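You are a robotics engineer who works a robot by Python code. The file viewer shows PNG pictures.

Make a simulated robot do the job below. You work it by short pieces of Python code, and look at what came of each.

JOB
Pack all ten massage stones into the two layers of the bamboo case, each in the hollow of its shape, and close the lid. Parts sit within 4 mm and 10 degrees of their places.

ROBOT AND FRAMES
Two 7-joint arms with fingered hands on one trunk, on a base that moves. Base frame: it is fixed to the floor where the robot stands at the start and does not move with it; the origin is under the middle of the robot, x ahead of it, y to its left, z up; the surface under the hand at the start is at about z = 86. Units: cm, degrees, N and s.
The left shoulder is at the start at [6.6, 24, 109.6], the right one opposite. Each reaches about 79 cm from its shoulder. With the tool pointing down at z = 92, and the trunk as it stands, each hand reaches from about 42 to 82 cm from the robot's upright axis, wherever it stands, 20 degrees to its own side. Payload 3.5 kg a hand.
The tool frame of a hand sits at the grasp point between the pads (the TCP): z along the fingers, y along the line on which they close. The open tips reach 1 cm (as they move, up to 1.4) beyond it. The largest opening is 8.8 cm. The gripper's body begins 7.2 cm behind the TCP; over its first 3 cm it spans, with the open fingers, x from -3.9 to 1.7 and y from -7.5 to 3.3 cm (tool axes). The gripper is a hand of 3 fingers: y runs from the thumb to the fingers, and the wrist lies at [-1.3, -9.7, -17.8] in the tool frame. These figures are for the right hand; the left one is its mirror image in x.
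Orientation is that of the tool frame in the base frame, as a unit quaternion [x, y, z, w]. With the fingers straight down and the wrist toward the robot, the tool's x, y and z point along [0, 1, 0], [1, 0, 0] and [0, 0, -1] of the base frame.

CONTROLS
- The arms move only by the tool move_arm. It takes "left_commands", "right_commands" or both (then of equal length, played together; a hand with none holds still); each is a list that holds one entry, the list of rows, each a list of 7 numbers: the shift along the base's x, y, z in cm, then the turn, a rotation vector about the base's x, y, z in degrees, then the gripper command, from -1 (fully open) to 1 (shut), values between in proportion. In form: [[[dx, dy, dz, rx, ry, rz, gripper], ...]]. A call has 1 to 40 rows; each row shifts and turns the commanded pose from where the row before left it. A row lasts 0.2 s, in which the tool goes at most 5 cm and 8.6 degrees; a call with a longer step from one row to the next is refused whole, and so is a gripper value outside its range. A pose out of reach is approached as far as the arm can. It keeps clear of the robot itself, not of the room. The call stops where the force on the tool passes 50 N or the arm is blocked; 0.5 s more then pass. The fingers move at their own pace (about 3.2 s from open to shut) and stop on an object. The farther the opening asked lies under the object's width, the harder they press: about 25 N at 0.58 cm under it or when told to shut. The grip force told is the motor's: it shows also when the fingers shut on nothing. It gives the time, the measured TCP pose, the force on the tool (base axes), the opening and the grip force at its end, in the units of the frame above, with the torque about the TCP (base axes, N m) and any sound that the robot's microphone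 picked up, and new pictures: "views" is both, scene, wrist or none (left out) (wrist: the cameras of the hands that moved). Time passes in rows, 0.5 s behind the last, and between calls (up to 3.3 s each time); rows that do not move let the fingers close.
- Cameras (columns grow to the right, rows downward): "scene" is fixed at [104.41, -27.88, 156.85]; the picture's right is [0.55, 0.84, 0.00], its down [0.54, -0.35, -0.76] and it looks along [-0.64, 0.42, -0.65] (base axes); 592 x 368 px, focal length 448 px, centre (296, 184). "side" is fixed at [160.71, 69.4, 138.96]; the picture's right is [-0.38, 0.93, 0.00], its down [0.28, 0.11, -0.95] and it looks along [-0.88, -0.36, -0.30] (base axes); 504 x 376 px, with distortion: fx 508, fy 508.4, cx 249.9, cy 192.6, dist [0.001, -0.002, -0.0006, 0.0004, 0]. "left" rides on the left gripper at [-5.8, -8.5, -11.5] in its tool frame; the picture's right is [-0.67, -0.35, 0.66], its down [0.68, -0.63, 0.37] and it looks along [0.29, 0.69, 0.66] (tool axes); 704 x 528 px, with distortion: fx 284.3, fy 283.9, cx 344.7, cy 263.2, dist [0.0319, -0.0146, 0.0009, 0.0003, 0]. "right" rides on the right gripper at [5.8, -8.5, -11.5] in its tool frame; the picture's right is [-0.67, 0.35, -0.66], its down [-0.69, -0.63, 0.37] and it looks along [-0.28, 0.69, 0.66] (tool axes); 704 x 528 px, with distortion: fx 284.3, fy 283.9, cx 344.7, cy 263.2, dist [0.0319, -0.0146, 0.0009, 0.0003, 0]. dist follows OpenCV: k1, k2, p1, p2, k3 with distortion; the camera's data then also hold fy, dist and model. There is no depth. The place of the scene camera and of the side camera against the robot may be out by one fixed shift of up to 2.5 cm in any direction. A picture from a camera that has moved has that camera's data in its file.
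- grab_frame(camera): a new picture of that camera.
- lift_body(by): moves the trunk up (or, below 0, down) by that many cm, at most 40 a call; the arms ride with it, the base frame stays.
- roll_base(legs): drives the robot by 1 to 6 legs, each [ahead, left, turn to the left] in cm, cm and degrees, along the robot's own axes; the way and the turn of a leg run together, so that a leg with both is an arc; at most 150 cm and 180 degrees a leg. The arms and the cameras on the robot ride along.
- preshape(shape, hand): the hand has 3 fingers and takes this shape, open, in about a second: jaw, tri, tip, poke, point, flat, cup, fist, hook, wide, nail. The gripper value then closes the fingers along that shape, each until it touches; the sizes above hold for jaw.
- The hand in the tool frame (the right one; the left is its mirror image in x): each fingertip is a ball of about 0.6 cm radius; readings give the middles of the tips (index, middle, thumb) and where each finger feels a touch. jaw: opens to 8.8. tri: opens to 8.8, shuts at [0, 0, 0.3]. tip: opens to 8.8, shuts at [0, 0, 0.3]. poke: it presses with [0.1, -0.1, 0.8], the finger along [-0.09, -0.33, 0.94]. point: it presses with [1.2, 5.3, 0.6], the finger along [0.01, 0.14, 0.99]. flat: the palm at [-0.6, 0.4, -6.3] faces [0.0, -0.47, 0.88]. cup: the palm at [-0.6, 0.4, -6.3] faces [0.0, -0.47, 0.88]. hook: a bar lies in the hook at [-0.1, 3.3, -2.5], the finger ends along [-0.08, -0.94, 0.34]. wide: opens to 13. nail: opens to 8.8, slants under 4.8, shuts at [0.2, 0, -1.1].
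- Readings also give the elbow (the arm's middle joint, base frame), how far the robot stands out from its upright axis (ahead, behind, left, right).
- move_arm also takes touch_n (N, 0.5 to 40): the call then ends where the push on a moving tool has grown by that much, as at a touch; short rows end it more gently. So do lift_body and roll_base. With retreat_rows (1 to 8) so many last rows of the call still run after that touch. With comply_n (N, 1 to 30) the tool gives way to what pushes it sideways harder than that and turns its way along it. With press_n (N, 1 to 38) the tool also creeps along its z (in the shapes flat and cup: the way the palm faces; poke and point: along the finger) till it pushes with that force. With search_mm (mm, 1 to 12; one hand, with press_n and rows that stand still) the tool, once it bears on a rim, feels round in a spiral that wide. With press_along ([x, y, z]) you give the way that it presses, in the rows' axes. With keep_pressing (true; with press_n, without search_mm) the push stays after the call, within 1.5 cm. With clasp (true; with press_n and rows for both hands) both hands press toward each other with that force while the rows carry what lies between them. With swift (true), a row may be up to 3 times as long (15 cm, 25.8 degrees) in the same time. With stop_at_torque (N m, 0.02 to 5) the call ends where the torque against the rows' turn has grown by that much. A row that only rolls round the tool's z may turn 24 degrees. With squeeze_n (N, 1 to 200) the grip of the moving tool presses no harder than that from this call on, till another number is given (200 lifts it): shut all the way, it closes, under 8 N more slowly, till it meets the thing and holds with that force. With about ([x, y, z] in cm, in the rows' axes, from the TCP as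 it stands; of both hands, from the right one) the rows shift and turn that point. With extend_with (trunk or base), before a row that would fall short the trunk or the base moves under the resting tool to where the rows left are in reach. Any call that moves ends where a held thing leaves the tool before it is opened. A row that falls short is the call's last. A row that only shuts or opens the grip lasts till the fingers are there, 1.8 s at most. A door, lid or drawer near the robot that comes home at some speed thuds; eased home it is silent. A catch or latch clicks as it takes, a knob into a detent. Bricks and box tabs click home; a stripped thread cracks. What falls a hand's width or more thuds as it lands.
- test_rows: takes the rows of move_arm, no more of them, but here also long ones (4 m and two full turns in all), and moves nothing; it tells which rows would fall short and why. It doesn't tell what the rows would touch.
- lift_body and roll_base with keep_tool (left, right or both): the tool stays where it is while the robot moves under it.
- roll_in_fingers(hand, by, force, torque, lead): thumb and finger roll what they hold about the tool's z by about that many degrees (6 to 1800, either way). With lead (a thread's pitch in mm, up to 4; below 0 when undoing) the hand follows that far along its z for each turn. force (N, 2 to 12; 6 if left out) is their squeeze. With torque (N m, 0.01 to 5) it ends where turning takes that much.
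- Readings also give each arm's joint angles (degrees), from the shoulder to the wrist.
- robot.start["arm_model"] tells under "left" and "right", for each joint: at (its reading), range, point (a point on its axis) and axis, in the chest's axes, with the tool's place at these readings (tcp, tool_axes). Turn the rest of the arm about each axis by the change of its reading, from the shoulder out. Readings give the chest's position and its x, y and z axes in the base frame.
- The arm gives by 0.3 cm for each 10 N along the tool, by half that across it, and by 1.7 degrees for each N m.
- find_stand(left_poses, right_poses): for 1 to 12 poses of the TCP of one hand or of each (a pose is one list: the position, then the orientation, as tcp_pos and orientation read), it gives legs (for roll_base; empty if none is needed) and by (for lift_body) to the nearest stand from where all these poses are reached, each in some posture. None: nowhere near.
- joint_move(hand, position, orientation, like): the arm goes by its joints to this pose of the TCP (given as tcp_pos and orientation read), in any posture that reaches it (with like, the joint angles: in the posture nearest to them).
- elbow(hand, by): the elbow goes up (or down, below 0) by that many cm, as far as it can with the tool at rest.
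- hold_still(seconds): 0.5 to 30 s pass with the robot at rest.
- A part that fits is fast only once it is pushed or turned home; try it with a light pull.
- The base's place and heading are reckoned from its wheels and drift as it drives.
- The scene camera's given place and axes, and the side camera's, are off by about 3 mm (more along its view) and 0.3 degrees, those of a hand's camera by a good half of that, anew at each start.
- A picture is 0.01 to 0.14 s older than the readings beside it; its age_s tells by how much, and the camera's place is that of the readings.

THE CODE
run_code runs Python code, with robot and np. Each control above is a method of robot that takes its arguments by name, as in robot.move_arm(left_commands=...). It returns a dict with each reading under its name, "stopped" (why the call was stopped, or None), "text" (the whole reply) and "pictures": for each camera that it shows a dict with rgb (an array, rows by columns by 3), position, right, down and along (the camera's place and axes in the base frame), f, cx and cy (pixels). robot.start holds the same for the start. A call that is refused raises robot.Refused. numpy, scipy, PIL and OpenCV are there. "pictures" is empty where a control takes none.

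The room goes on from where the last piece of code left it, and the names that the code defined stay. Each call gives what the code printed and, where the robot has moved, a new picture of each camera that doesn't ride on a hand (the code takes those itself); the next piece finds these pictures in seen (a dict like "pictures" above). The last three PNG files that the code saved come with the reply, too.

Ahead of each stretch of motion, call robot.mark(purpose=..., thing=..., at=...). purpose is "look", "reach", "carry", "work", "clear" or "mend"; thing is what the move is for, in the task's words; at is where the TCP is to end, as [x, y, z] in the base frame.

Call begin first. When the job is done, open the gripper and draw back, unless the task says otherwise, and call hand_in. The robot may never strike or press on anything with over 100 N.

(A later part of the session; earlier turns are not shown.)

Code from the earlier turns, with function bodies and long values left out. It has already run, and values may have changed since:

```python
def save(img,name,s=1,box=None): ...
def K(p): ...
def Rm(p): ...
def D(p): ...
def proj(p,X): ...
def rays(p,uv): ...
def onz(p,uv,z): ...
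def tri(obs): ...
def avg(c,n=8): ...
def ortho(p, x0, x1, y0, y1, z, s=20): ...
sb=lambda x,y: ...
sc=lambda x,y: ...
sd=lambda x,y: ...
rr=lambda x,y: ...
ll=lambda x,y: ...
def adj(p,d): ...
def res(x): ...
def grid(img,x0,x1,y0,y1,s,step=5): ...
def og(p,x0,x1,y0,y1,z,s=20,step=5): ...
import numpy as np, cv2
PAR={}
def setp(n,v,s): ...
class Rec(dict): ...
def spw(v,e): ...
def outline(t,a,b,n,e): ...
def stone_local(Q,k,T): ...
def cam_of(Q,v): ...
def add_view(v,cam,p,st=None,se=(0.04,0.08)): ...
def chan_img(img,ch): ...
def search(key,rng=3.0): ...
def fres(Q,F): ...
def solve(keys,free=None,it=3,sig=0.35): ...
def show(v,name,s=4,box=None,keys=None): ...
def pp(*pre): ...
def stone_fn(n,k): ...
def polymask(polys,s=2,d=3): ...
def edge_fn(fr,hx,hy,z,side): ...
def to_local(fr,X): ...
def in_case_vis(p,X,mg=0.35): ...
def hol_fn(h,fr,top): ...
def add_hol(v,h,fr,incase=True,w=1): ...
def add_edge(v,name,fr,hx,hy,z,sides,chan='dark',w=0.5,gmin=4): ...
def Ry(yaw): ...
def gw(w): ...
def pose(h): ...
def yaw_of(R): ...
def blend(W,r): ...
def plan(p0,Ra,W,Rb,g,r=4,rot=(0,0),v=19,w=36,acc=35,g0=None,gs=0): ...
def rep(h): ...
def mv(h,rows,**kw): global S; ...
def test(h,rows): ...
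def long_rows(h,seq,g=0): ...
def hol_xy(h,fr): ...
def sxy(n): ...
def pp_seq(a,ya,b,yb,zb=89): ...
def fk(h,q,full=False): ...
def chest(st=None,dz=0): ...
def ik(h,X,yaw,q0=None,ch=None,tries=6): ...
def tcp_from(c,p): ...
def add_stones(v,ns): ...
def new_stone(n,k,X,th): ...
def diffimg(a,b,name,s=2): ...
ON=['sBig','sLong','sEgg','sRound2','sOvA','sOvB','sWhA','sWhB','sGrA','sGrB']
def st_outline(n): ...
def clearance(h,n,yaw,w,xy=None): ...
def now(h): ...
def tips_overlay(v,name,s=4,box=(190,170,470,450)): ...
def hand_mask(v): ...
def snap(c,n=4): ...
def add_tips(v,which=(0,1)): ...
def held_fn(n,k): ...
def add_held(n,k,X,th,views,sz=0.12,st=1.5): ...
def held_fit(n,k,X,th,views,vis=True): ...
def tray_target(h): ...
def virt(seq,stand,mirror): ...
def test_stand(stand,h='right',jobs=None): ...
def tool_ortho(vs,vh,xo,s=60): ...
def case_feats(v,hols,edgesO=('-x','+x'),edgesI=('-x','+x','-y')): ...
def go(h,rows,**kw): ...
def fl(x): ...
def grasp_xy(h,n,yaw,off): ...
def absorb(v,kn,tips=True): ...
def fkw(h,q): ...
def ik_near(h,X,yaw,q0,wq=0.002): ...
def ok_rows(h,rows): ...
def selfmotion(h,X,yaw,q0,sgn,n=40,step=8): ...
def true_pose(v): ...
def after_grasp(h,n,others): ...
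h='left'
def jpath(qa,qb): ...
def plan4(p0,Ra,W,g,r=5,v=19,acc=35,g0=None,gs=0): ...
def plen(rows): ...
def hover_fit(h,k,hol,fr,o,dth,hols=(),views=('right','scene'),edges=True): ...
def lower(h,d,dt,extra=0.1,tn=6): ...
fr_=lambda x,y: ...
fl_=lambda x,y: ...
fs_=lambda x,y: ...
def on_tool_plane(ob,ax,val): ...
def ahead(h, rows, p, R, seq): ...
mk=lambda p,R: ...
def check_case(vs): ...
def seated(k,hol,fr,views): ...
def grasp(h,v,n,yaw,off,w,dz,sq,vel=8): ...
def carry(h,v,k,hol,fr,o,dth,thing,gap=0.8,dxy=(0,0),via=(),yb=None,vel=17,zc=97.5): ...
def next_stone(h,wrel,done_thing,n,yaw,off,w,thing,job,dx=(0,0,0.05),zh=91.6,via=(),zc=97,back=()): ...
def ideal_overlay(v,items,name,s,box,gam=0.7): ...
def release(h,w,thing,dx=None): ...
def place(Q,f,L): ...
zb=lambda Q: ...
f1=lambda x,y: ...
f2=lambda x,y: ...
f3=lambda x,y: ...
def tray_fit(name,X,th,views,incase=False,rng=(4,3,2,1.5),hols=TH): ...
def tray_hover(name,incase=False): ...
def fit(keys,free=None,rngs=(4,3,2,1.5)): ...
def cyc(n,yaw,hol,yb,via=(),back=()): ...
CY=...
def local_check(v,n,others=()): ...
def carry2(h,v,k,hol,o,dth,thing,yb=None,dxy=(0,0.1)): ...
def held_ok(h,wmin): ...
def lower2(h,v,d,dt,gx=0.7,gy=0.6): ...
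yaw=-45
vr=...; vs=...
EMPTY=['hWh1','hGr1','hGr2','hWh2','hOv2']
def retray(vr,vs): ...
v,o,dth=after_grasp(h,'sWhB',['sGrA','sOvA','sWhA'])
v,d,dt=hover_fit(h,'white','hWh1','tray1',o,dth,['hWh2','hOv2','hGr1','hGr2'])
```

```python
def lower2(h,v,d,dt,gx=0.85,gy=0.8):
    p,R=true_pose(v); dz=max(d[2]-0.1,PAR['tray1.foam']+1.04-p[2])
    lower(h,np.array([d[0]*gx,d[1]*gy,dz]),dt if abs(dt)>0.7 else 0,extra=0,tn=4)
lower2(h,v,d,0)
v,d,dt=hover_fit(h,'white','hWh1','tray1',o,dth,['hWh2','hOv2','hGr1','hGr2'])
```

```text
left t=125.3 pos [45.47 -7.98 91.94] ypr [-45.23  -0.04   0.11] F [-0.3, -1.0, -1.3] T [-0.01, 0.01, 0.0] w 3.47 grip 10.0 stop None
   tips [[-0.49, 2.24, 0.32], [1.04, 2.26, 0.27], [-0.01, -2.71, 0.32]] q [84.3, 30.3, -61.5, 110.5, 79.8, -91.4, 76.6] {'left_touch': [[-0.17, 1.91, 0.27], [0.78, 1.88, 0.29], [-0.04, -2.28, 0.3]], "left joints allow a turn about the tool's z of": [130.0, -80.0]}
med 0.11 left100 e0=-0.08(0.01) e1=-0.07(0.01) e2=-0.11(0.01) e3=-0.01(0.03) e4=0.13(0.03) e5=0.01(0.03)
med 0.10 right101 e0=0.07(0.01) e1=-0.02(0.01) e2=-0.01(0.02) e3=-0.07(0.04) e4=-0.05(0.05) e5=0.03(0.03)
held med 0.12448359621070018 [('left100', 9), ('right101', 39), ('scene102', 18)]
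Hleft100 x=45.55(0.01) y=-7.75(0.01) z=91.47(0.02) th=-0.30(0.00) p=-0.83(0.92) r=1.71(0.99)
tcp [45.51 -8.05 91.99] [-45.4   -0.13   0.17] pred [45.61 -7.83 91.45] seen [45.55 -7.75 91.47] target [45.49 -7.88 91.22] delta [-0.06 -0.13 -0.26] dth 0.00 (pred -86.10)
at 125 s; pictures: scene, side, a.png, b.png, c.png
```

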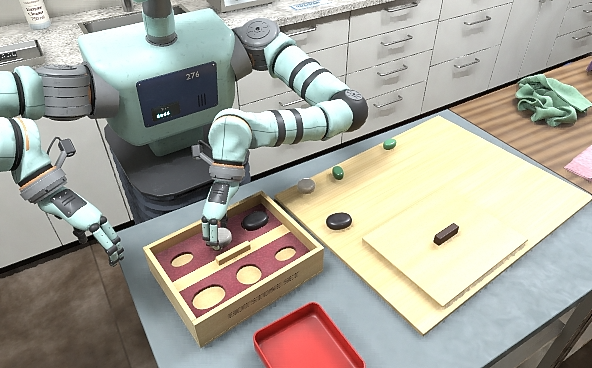

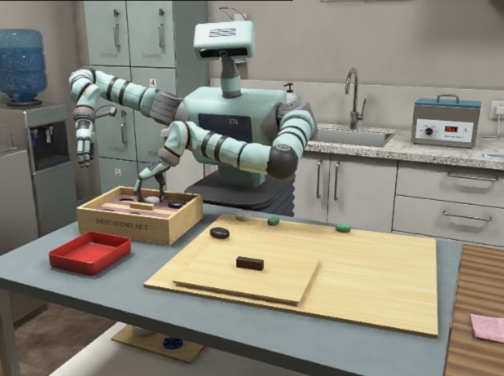

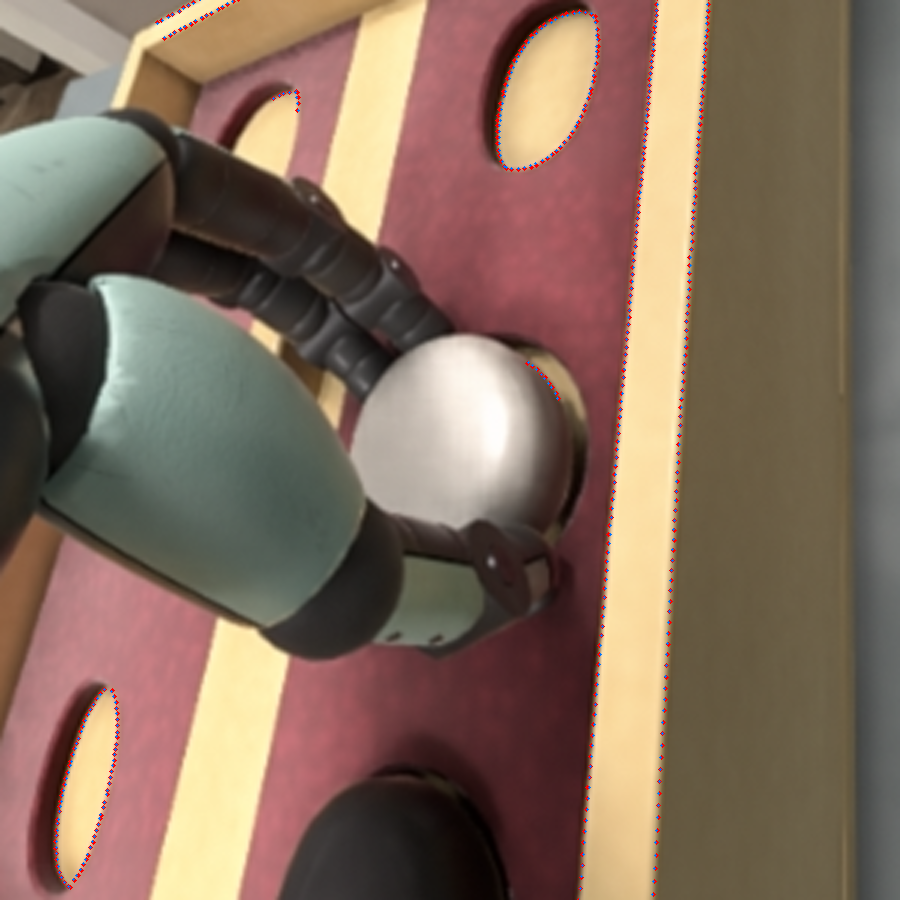

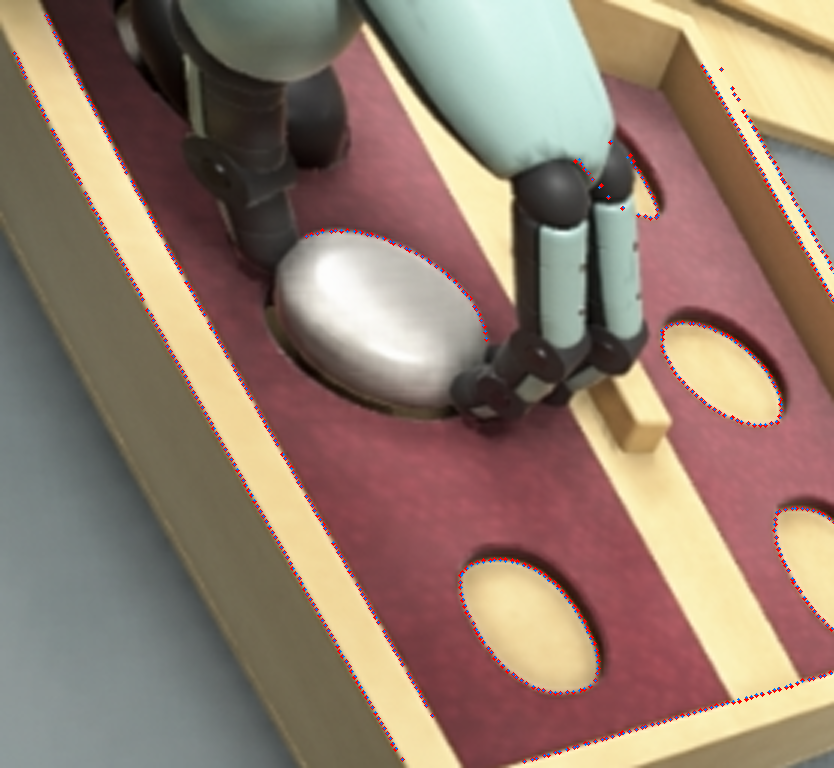

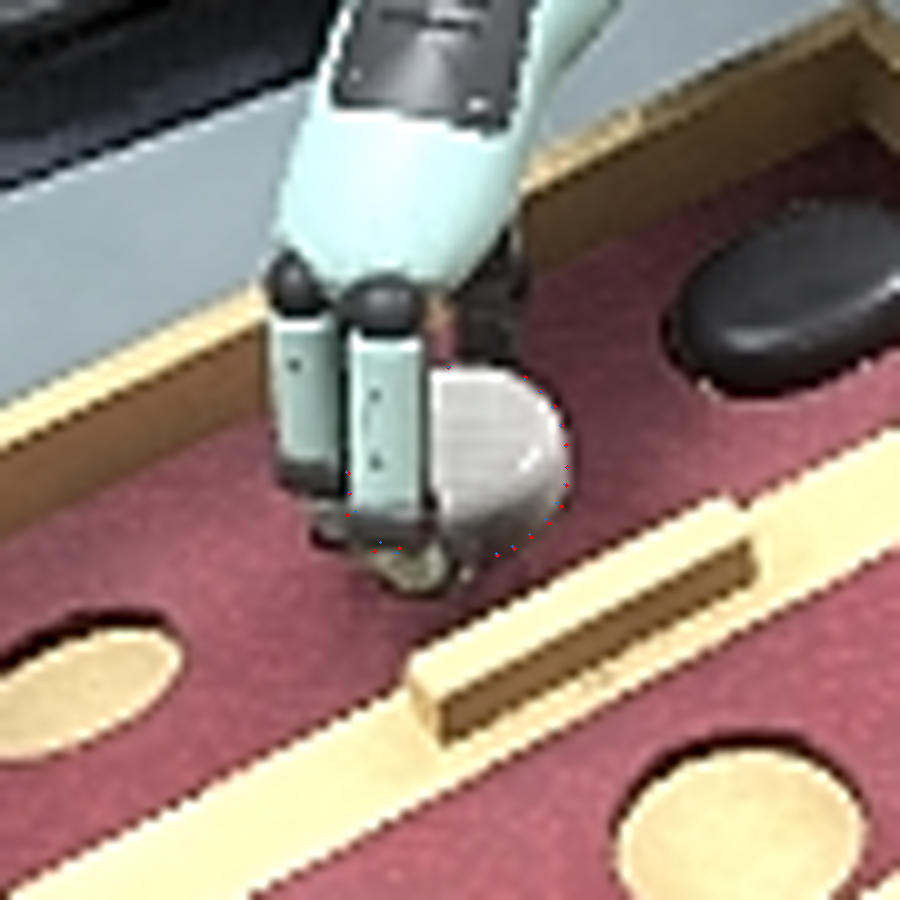

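```python
yaw=-55
v,vr,vs=next_stone(h,5.0,'white round massage stone','sWhA',yaw,(0.2,-0.1),5.7,'second white round massage stone',(sxy('sWhA'),yaw,hol_xy('hWh2','tray1'),-60,91.9),zh=91.2,zc=97); ON.remove('sWhB'); EMPTY.remove('hWh1')
retray(vr,vs); seated('white','hWh1','tray1',[vr,vs])
print(local_check(v,'sWhA',['sGrA','sOvA']))
```

```text
left t=126.8 pos [45.47 -8.05 91.85] ypr [-45.23  -0.04   0.11] F [-0.2, -0.4, -0.2] T [-0.03, 0.0, -0.02] w 5.25 grip 0.1 stop None
   tips [[-0.62, 3.09, 0.32], [0.89, 3.29, 0.25], [-0.01, -3.22, 0.29]] q [84.3, 30.2, -61.5, 110.3, 79.7, -91.3, 76.5] {'left_mean force': [-0.25, -0.08, 0.0], 'left_touch': [None, [0.58, 3.3, 0.96], None], 'right_mean force': [-0.11, 0.34, 0.24], "left joints allow a turn about the tool's z of": [130.0, -80.0]}
left t=130.6 pos [38.51 16.87 91.14] ypr [-54.51   0.11   0.03] F [-0.8, 0.5, 0.1] T [0.05, 0.02, 0.0] w 5.74 grip 0.1 stop None
   tips [[-0.5, 3.46, 0.28], [0.82, 3.4, 0.36], [0.01, -3.52, 0.32]] q [46.7, 79.1, -32.5, 140.6, 95.6, -70.6, 36.7] {"left joints allow a turn about the tool's z of": [110.0, -10.0]}
case shift {'case.x': np.float64(0.01), 'case.y': np.float64(-0.01), 'case.th': np.float64(-0.05)}
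tray med 0.12
tray1 x=50.82(0.01) y=-7.56(0.01) foam=90.83(0.01) th=3.57(0.03) sx=0.12(0.06) sy=0.08(0.04)
hWh1 off [0.07 0.07 0.04] yaw 0.0 p 0.7 r 0.8 sd [0.02 0.02 0.02 1.28 1.14]
left103 e0=-0.13(0.01) e1=-0.09(0.01) e2=0.02(0.02) e3=-0.00(0.07) e4=0.06(0.07) e5=-0.08(0.05)
[('sWhA', 0.21, 57), ('sGrA', 0.19, 50), ('sOvA', 0.4, 9)] [38.48 16.78 91.19] [-54.74   0.12   0.17]
True
at 131 s; pictures: scene, side, b.png, a.png
```

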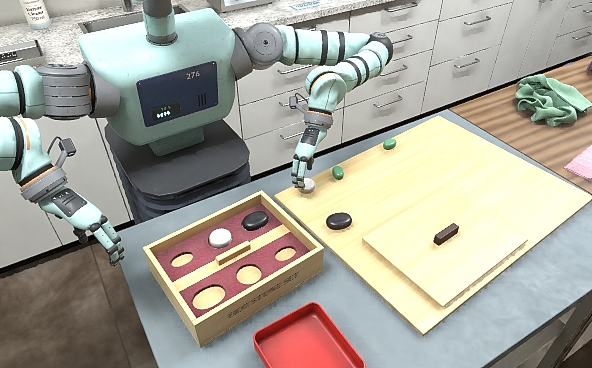

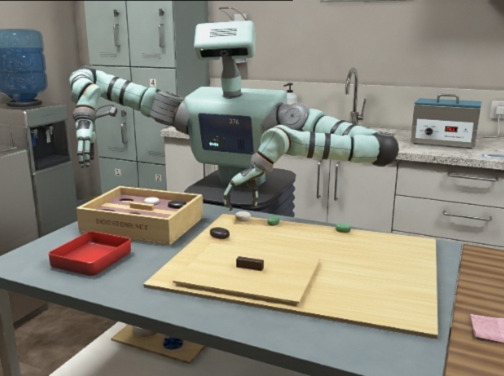

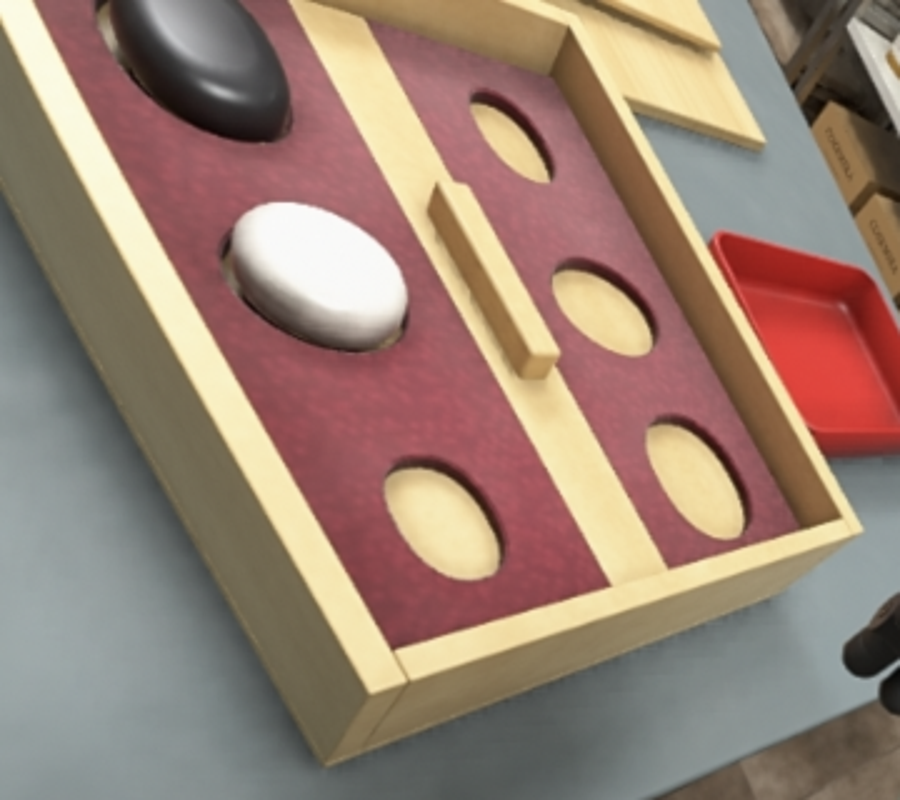

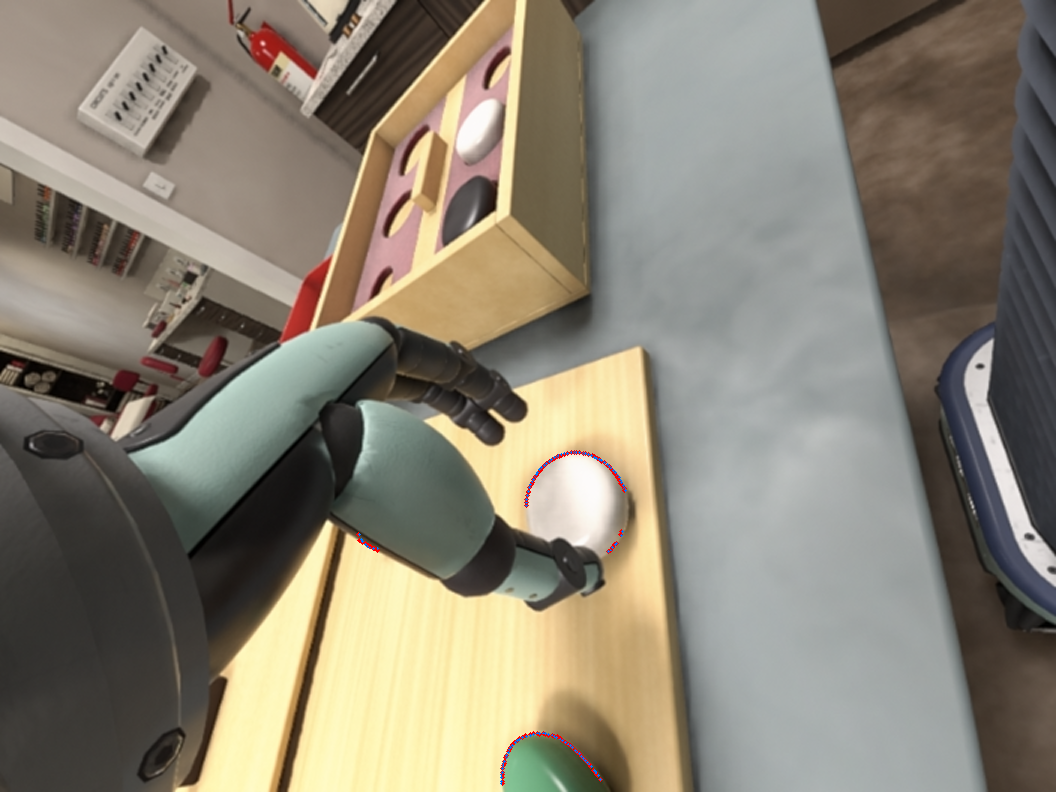

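```python
grasp(h,v,'sWhA',yaw,(0.2,-0.1),5.5,1.63,10); held_ok(h,3.2)
v,o,dth=after_grasp(h,'sWhA',['sGrA']); assert np.linalg.norm(o[:2])<0.5
carry2(h,v,'white','hWh2',o,dth,'second white round massage stone',yb=-60,dxy=(0,0))
v,d,dt=hover_fit(h,'white','hWh2','tray1',o,dth,['hOv2','hGr1','hGr2'])
```

```text
target [38.58 16.99] 88.7279474271011 -55 5
left t=133.2 pos [38.47 17.13 88.64] ypr [-55.2   -0.12  -0.4 ] F [1.0, 0.3, 0.3] T [-0.03, -0.01, -0.01] w 3.5 grip 9.8 stop None
   tips [[-0.54, 2.23, 0.39], [0.98, 2.39, 0.32], [0.03, -2.56, 0.22]] q [42.4, 77.7, -33.5, 139.3, 91.5, -67.8, 33.1] {'left_touch': [[-0.42, 1.84, 0.32], [0.76, 1.9, 0.29], [-0.02, -2.15, 0.3]], "left joints allow a turn about the tool's z of": [270.0, -10.0]}
left106 e0=-0.08(0.03) e1=-0.04(0.01) e2=-0.08(0.03) e3=-0.06(0.08) e4=0.00(0.08) e5=0.05(0.08)
held med 0.19583206940474018 [('left106', 22), ('scene107', 17)]
Gleft106 x=38.65(0.02) y=17.24(0.02) z=88.17(0.03) th=0.00(0.00) p=-0.58(1.32) r=2.17(1.31)
tcp [38.48 17.08 88.78] [-55.25  -0.17  -0.41] in hand [ 0.24 -0.03  0.6 ] 55.25463525043136
left t=137.2 pos [55.94 -7.29 93.03] ypr [-59.51   0.08   0.14] F [0.6, -0.5, 0.3] T [0.0, 0.01, -0.01] w 3.44 grip 10.1 stop None
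   tips [[-0.51, 2.17, 0.28], [0.98, 2.39, 0.32], [0.01, -2.61, 0.13]] q [84.4, 26.9, -52.8, 83.2, 91.3, -80.6, 31.6] {'left_touch': [[-0.44, 1.89, 0.3], [0.83, 1.83, 0.24], [0.01, -2.23, 0.23]], "left joints allow a turn about the tool's z of": [70.0, -120.0]}
via []
med 0.21 left108 e0=0.11(0.00) e1=0.08(0.01) e2=-0.04(0.00) e3=0.12(0.03) e4=0.02(0.03) e5=-0.09(0.02)
med 0.10 right109 e0=-0.03(0.01) e1=-0.05(0.01) e2=0.01(0.02) e3=-0.03(0.03) e4=-0.05(0.05) e5=0.06(0.03)
held med 0.10637977795310163 [('left108', 19), ('right109', 27), ('scene110', 18)]
Hleft108 x=56.10(0.01) y=-7.09(0.01) z=92.63(0.01) th=-4.39(0.00) p=-0.58(0.50) r=0.80(0.77)
tcp [55.95 -7.35 93.22] [-59.65   0.09   0.27] pred [56.14 -7.2  92.62] seen [56.1  -7.09 92.63] target [56.07 -7.23 91.22] delta [-0.02 -0.14 -1.41] dth 0.00 (pred -82.04)
at 137 s; pictures: scene, side, a.png, b.png, c.png
```

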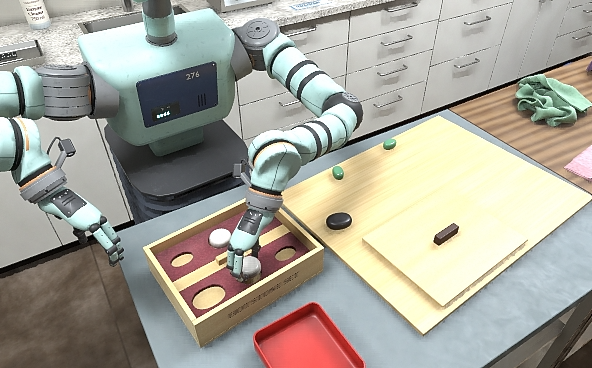

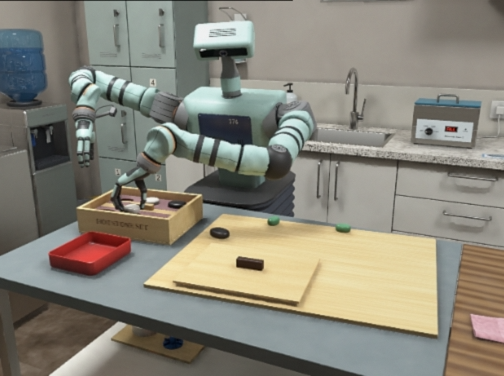

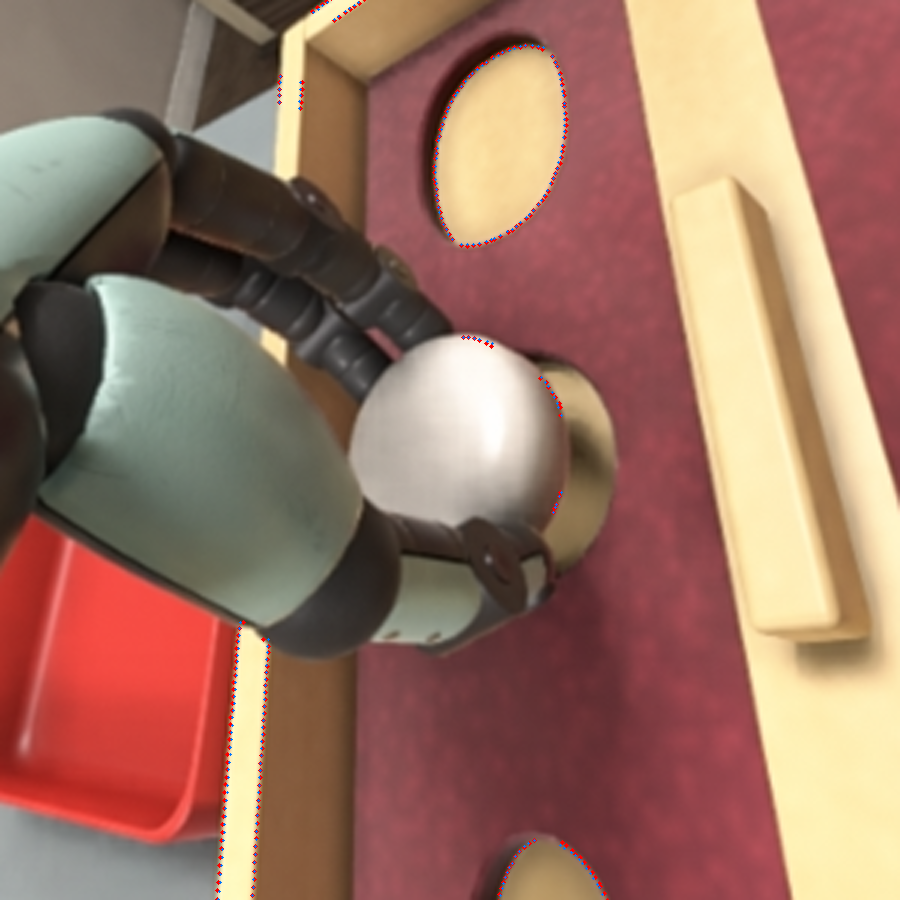

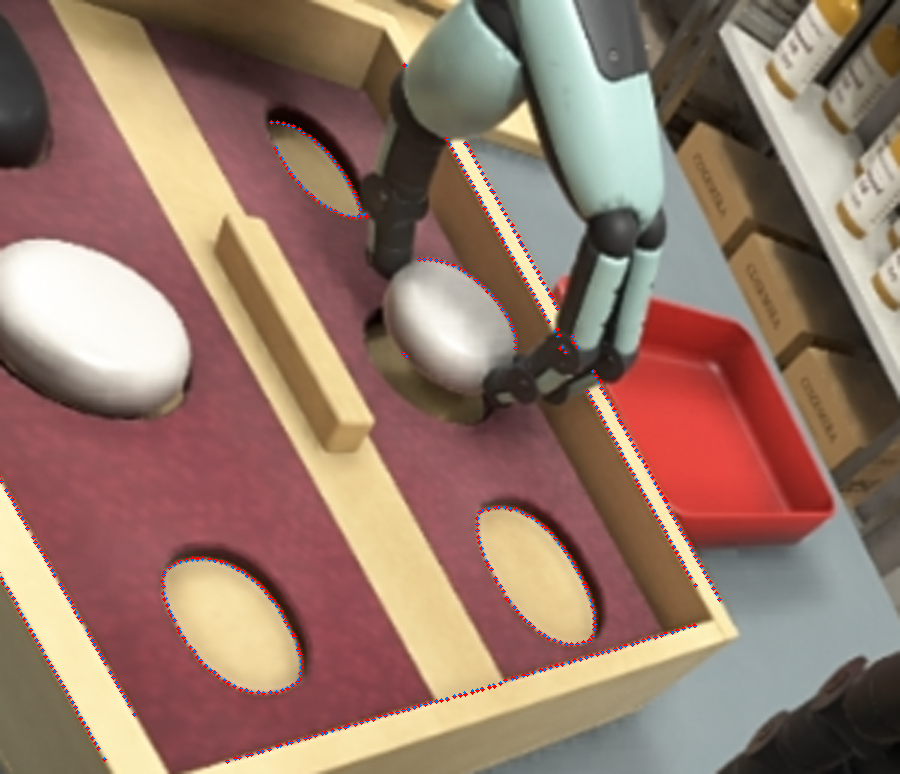

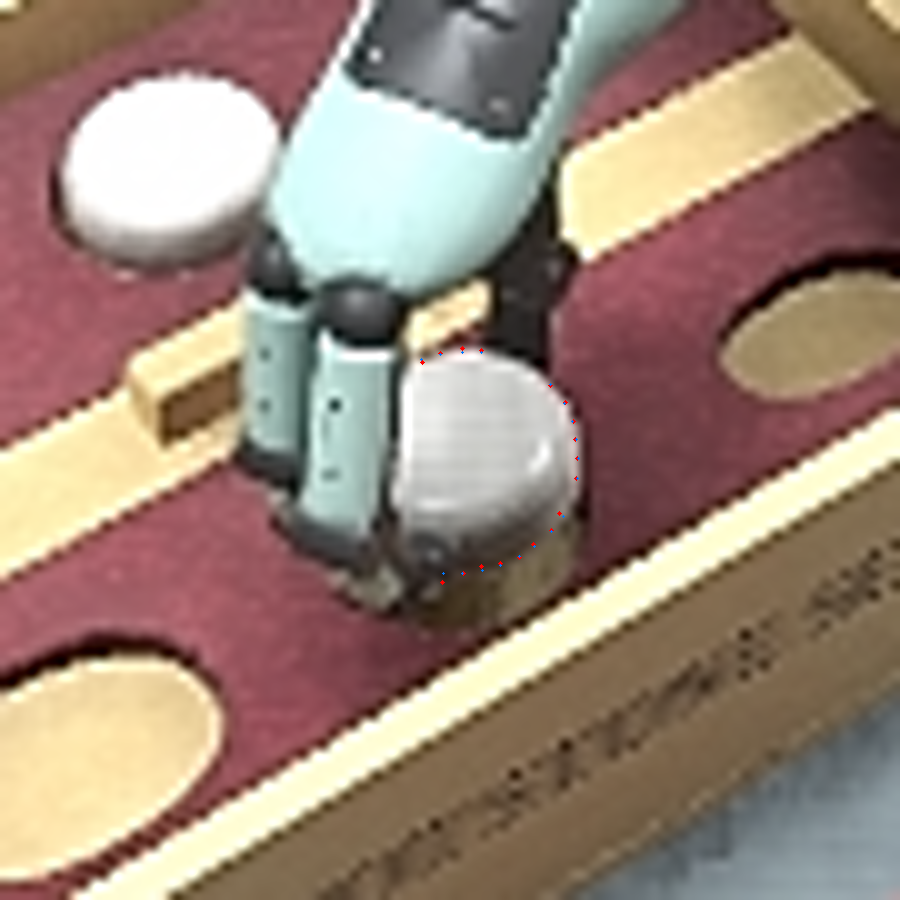

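```python
lower2(h,v,d,0,1,1)
v,d,dt=hover_fit(h,'white','hWh2','tray1',o,dth,['hOv2','hGr1','hGr2'])
p,R=pose(h); st=[((*p[:2],96.5),-60)]
for k in ('grA-','grA1','grB2'): print(k,ok_rows(h,long_rows(h,st+CY[k]))[:140])
print(ok_rows(h,long_rows(h,st+CY['grA-']+CY['grB2']+CY['ovA']))[:140])
print(PAR['sGrA.th'])
```

```text
left t=138.3 pos [55.84 -7.51 91.73] ypr [-59.51   0.08   0.14] F [-0.3, 0.5, 1.2] T [-0.05, 0.03, -0.01] w 3.44 grip 10.6 stop None
   tips [[-0.51, 2.17, 0.28], [0.98, 2.39, 0.32], [0.01, -2.61, 0.13]] q [83.2, 26.4, -53.4, 83.1, 89.7, -79.4, 31.1] {'left_touch': [[-0.34, 2.02, 0.45], [0.85, 2.08, 0.53], [-0.02, -2.26, 0.33]], "left joints allow a turn about the tool's z of": [70.0, -120.0]}
med 0.22 left111 e0=0.04(0.00) e1=-0.13(0.00) e2=0.06(0.00) e3=0.02(0.03) e4=0.16(0.03) e5=-0.01(0.02)
med 0.10 right112 e0=-0.03(0.01) e1=-0.04(0.01) e2=0.01(0.02) e3=-0.03(0.03) e4=-0.06(0.05) e5=0.05(0.03)
held med 0.513772618399952 [('left111', 40), ('right112', 49), ('scene113', 8)]
Hleft111 x=55.78(0.01) y=-7.28(0.01) z=91.45(0.02) th=-4.38(0.00) p=-2.52(0.75) r=-1.48(0.73)
tcp [55.86 -7.48 91.95] [-59.63   0.1    0.28] pred [56.05 -7.33 91.34] seen [55.78 -7.28 91.45] target [56.07 -7.23 91.22] delta [ 0.3   0.04 -0.22] dth 0.00 (pred -82.05)
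grA- every row is in reach
grA1 left hand would fall short: row 2, 3, 4, 5 (row 2: joint 3, 7 at its end (1 is at the shoulder); short by 1.4 cm and 5.0 degrees; another po
grB2 every row is in reach
left hand would fall short: row 8, 9, 10, 11 (row 8: joint 4, 6 at its end (1 is at the shoulder); short by 28.4 cm and 0.0 degrees; another
159.50520464573785
at 138 s; pictures: scene, side, a.png, b.png, c.png
```

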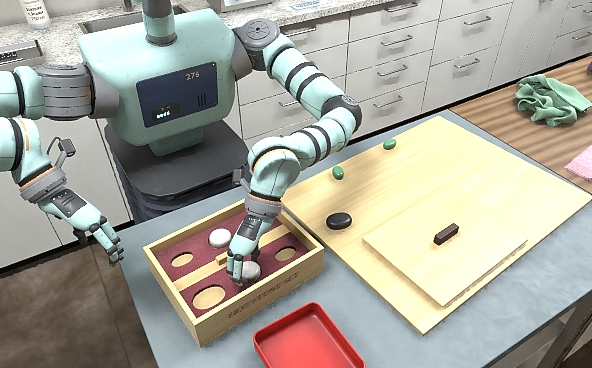

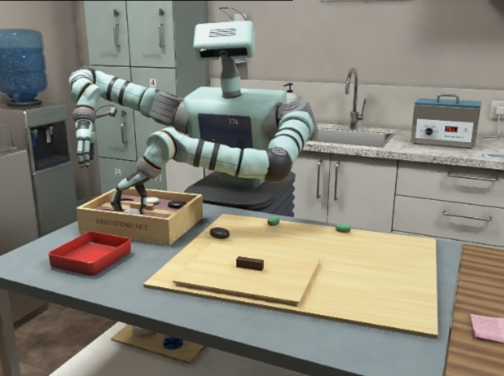

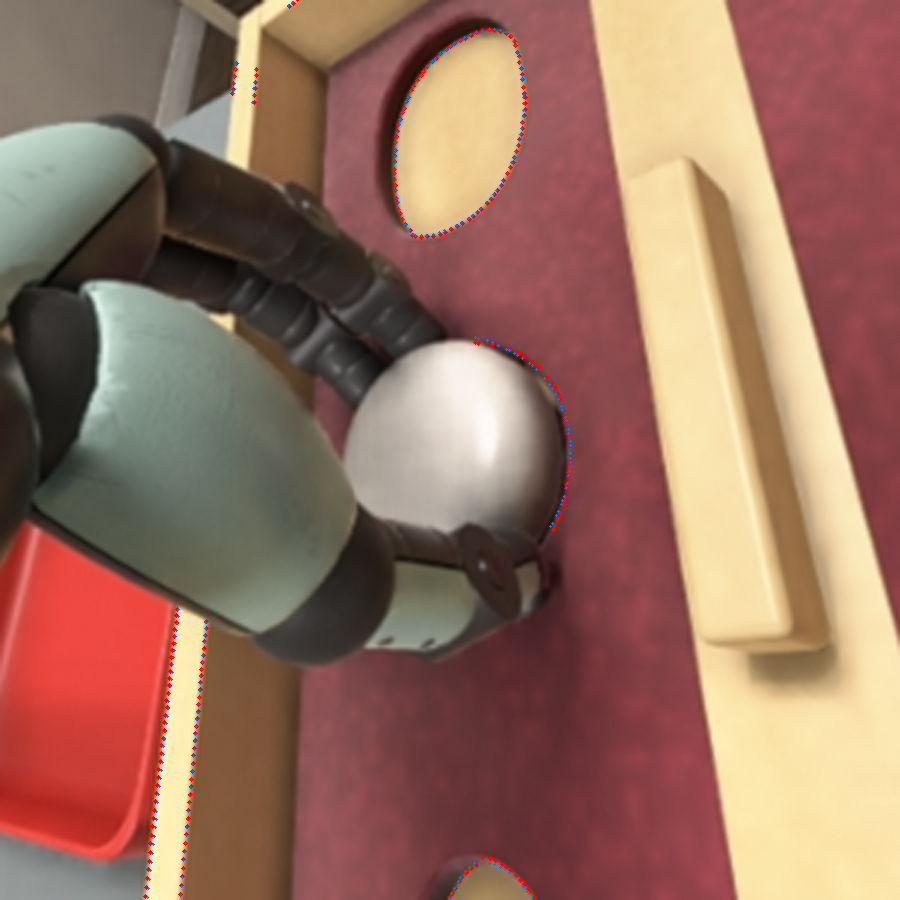

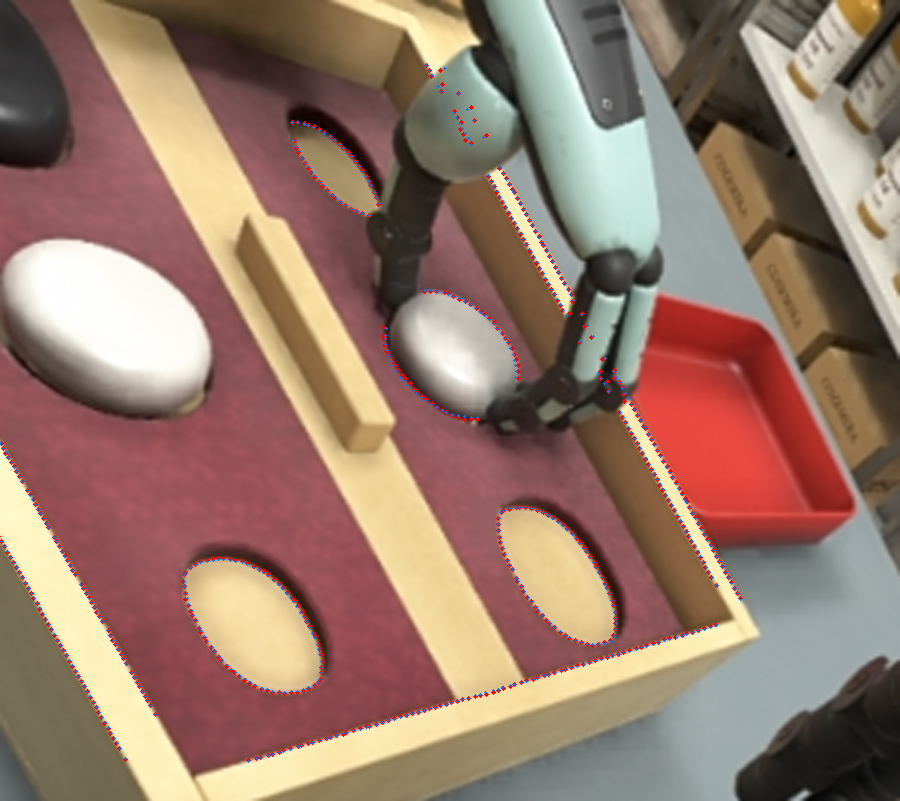

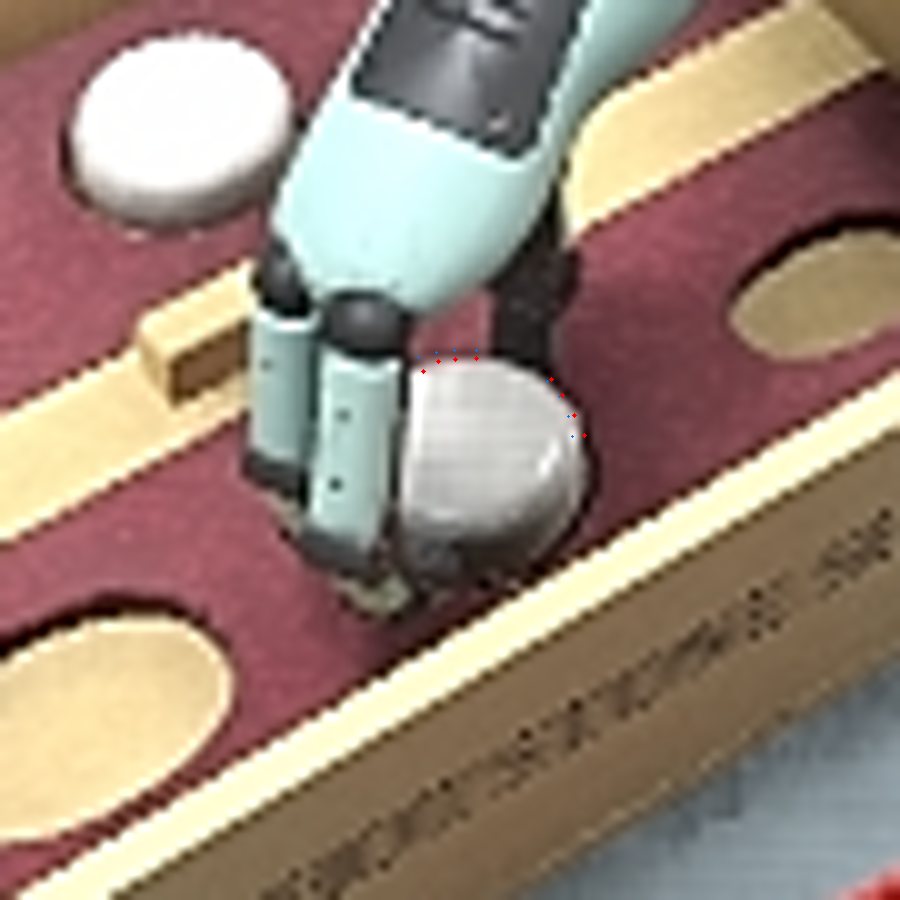

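```python
yaw=PAR['sGrA.th']-270
v,vr,vs=next_stone(h,5.0,'second white round massage stone','sGrA',yaw,(0.15,-0.1),4.0,'green massage stone',(sxy('sGrA'),yaw,hol_xy('hGr1','tray1'),4,91.9),zh=91.2,zc=97); ON.remove('sWhA'); EMPTY.remove('hWh2')
retray(vr,vs); seated('white','hWh2','tray1',[vr,vs])
print(local_check(v,'sGrA',[]))
```

```text
left t=139.8 pos [55.85 -7.49 91.71] ypr [-59.51   0.08   0.14] F [0.2, 0.1, 0.8] T [0.01, -0.04, 0.0] w 5.21 grip 4.6 stop None
   tips [[-0.45, 3.01, 0.23], [0.9, 3.4, 0.31], [0.03, -3.19, 0.3]] q [83.1, 26.4, -53.4, 83.1, 89.6, -79.3, 31.1] {'left_mean force': [-0.21, 0.68, 1.2], 'left_touch': [None, [0.64, 3.38, 1.0], None], 'right_mean force': [-0.12, 0.0, -0.01], "left joints allow a turn about the tool's z of": [70.0, -120.0]}
left t=140.7 pos [55.88 -7.15 94.52] ypr [-59.98   0.2   -0.3 ] F [-0.7, 0.7, 0.5] T [-0.03, 0.02, 0.0] w 4.96 grip 0.0 stop stopped in row 3 (left hand): the held thing left the tool; the commanded pose is now the measured one
   tips [[-0.45, 3.01, 0.23], [0.93, 3.07, 0.31], [0.02, -3.21, 0.22]] q [85.8, 27.5, -52.2, 83.1, 94.1, -82.1, 31.6] {"left joints allow a turn about the tool's z of": [70.0, -120.0], 'stopped in row 3 (left hand)': 'the held thing left the tool; the commanded pose is now the measured one'}
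case shift {'case.x': np.float64(0.01), 'case.y': np.float64(-0.01), 'case.th': np.float64(-0.02)}
tray med 0.16
tray1 x=50.82(0.01) y=-7.55(0.01) foam=90.83(0.01) th=3.55(0.03) sx=0.06(0.07) sy=0.10(0.04)
hWh2 off [ 0.05 -0.05  0.03] yaw 0.0 p 0.8 r -0.0 sd [0.03 0.03 0.02 1.4  1.58]
left114 e0=0.00(0.00) e1=0.00(0.00) e2=0.00(0.00) e3=0.00(0.00) e4=0.00(0.00) e5=0.00(0.00)
[] [55.82 -7.18 94.61] [-60.06   0.14  -0.23]
Traceback (most recent call last):
  File "code73", line 5, in <module>
    print(local_check(v,'sGrA',[]))
          ~~~~~~~~~~~^^^^^^^^^^^^^
  File "code64", line 8, in local_check
    show(v,'a.png',1.5); return info[0][0]==n and info[0][1]<0.45 and info[0][2]>25
                                ~~~~^^^
IndexError: list index out of range
at 141 s; pictures: scene, side, b.png, a.png
```

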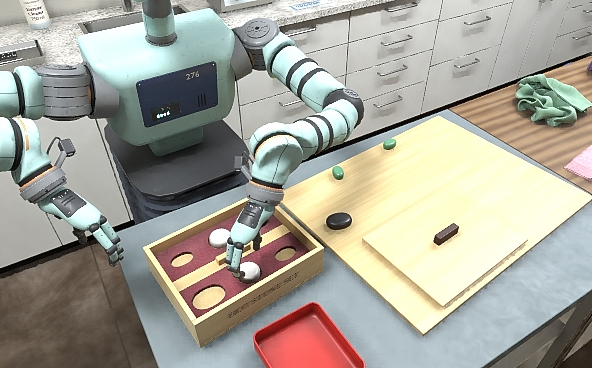

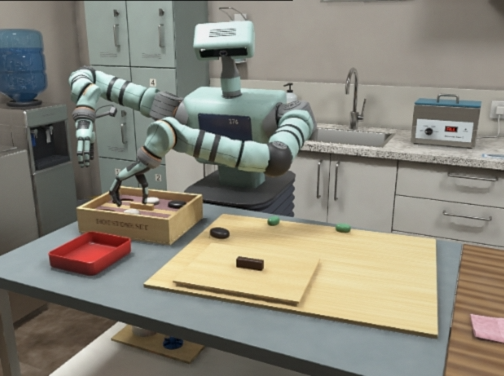

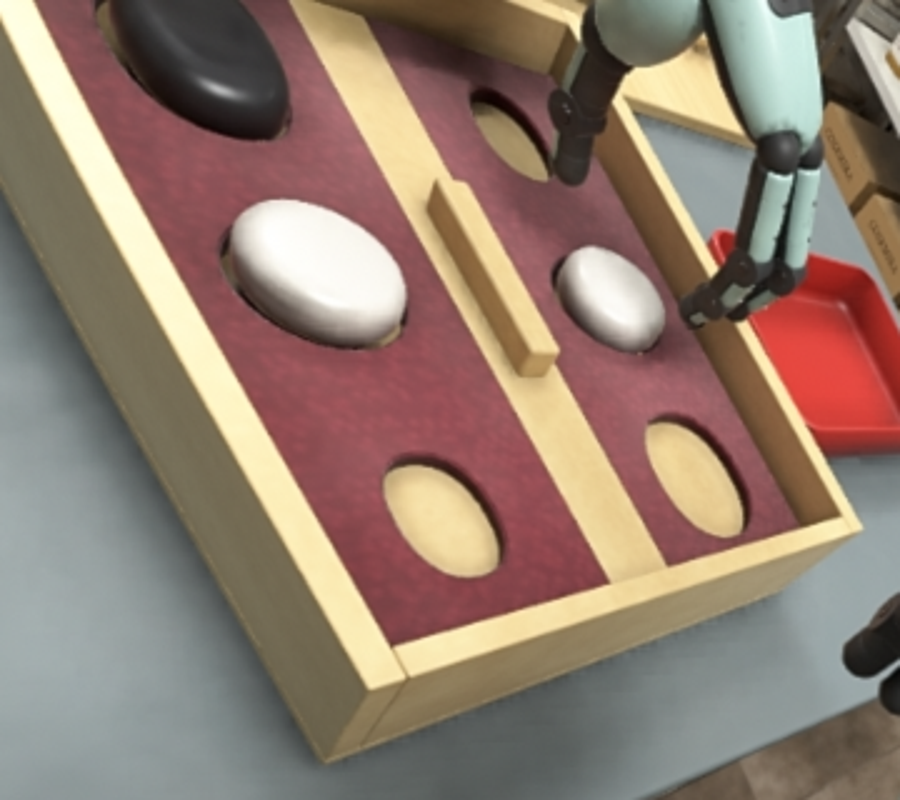

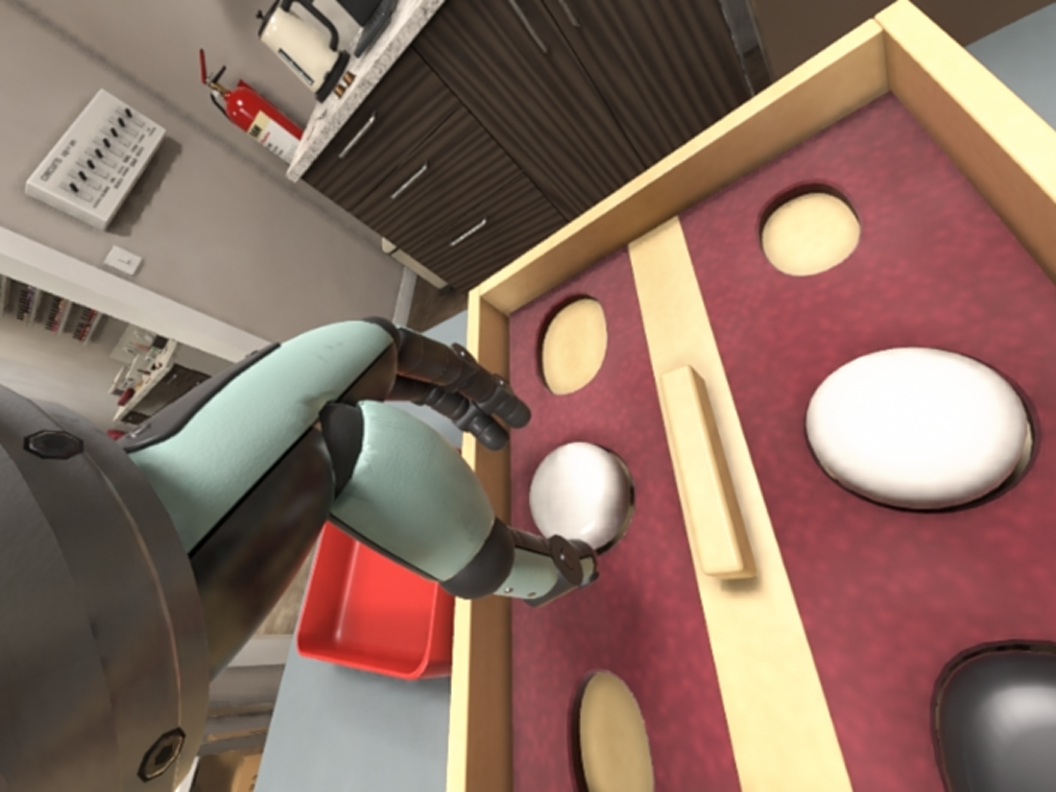

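```python
a=grasp_xy(h,'sGrA',yaw,(0.15,-0.1)); p,R=now(h)
rows=plan4(p,R,[(*p[:2],96.8,-60),(*a,96,yaw),(*a,91.2,yaw)],gw(4.0),r=[(2.1,5),(7,3.5)])
sq=pp_seq(sxy('sGrA'),yaw,hol_xy('hGr1','tray1'),4,91.9); t=ahead(h,rows,p,R,sq[1:5]); assert t.startswith('every'),t
go(h,rows); v=snap(h)
print(local_check(v,'sGrA',[]))
```

```text
left t=144.5 pos [38.64 26.2  91.04] ypr [-110.04   -0.29   -0.3 ] F [-0.4, 0.7, 0.3] T [0.06, 0.01, -0.01] w 4.01 grip 0.0 stop None
   tips [[-0.54, 2.62, 0.24], [0.97, 2.69, 0.33], [-0.02, -2.66, 0.33]] q [40.4, 77.6, -22.4, 114.8, 149.8, -102.1, -36.0] {"left joints allow a turn about the tool's z of": [30.0, -80.0]}
left117 e0=-0.05(0.01) e1=-0.02(0.02) e2=0.00(0.03) e3=-0.00(0.08) e4=0.01(0.08) e5=0.00(0.08)
[('sGrA', 0.11, 60)] [38.66 26.17 91.18] [-110.21   -0.25   -0.17]
True
at 145 s; pictures: scene, side, a.png
```

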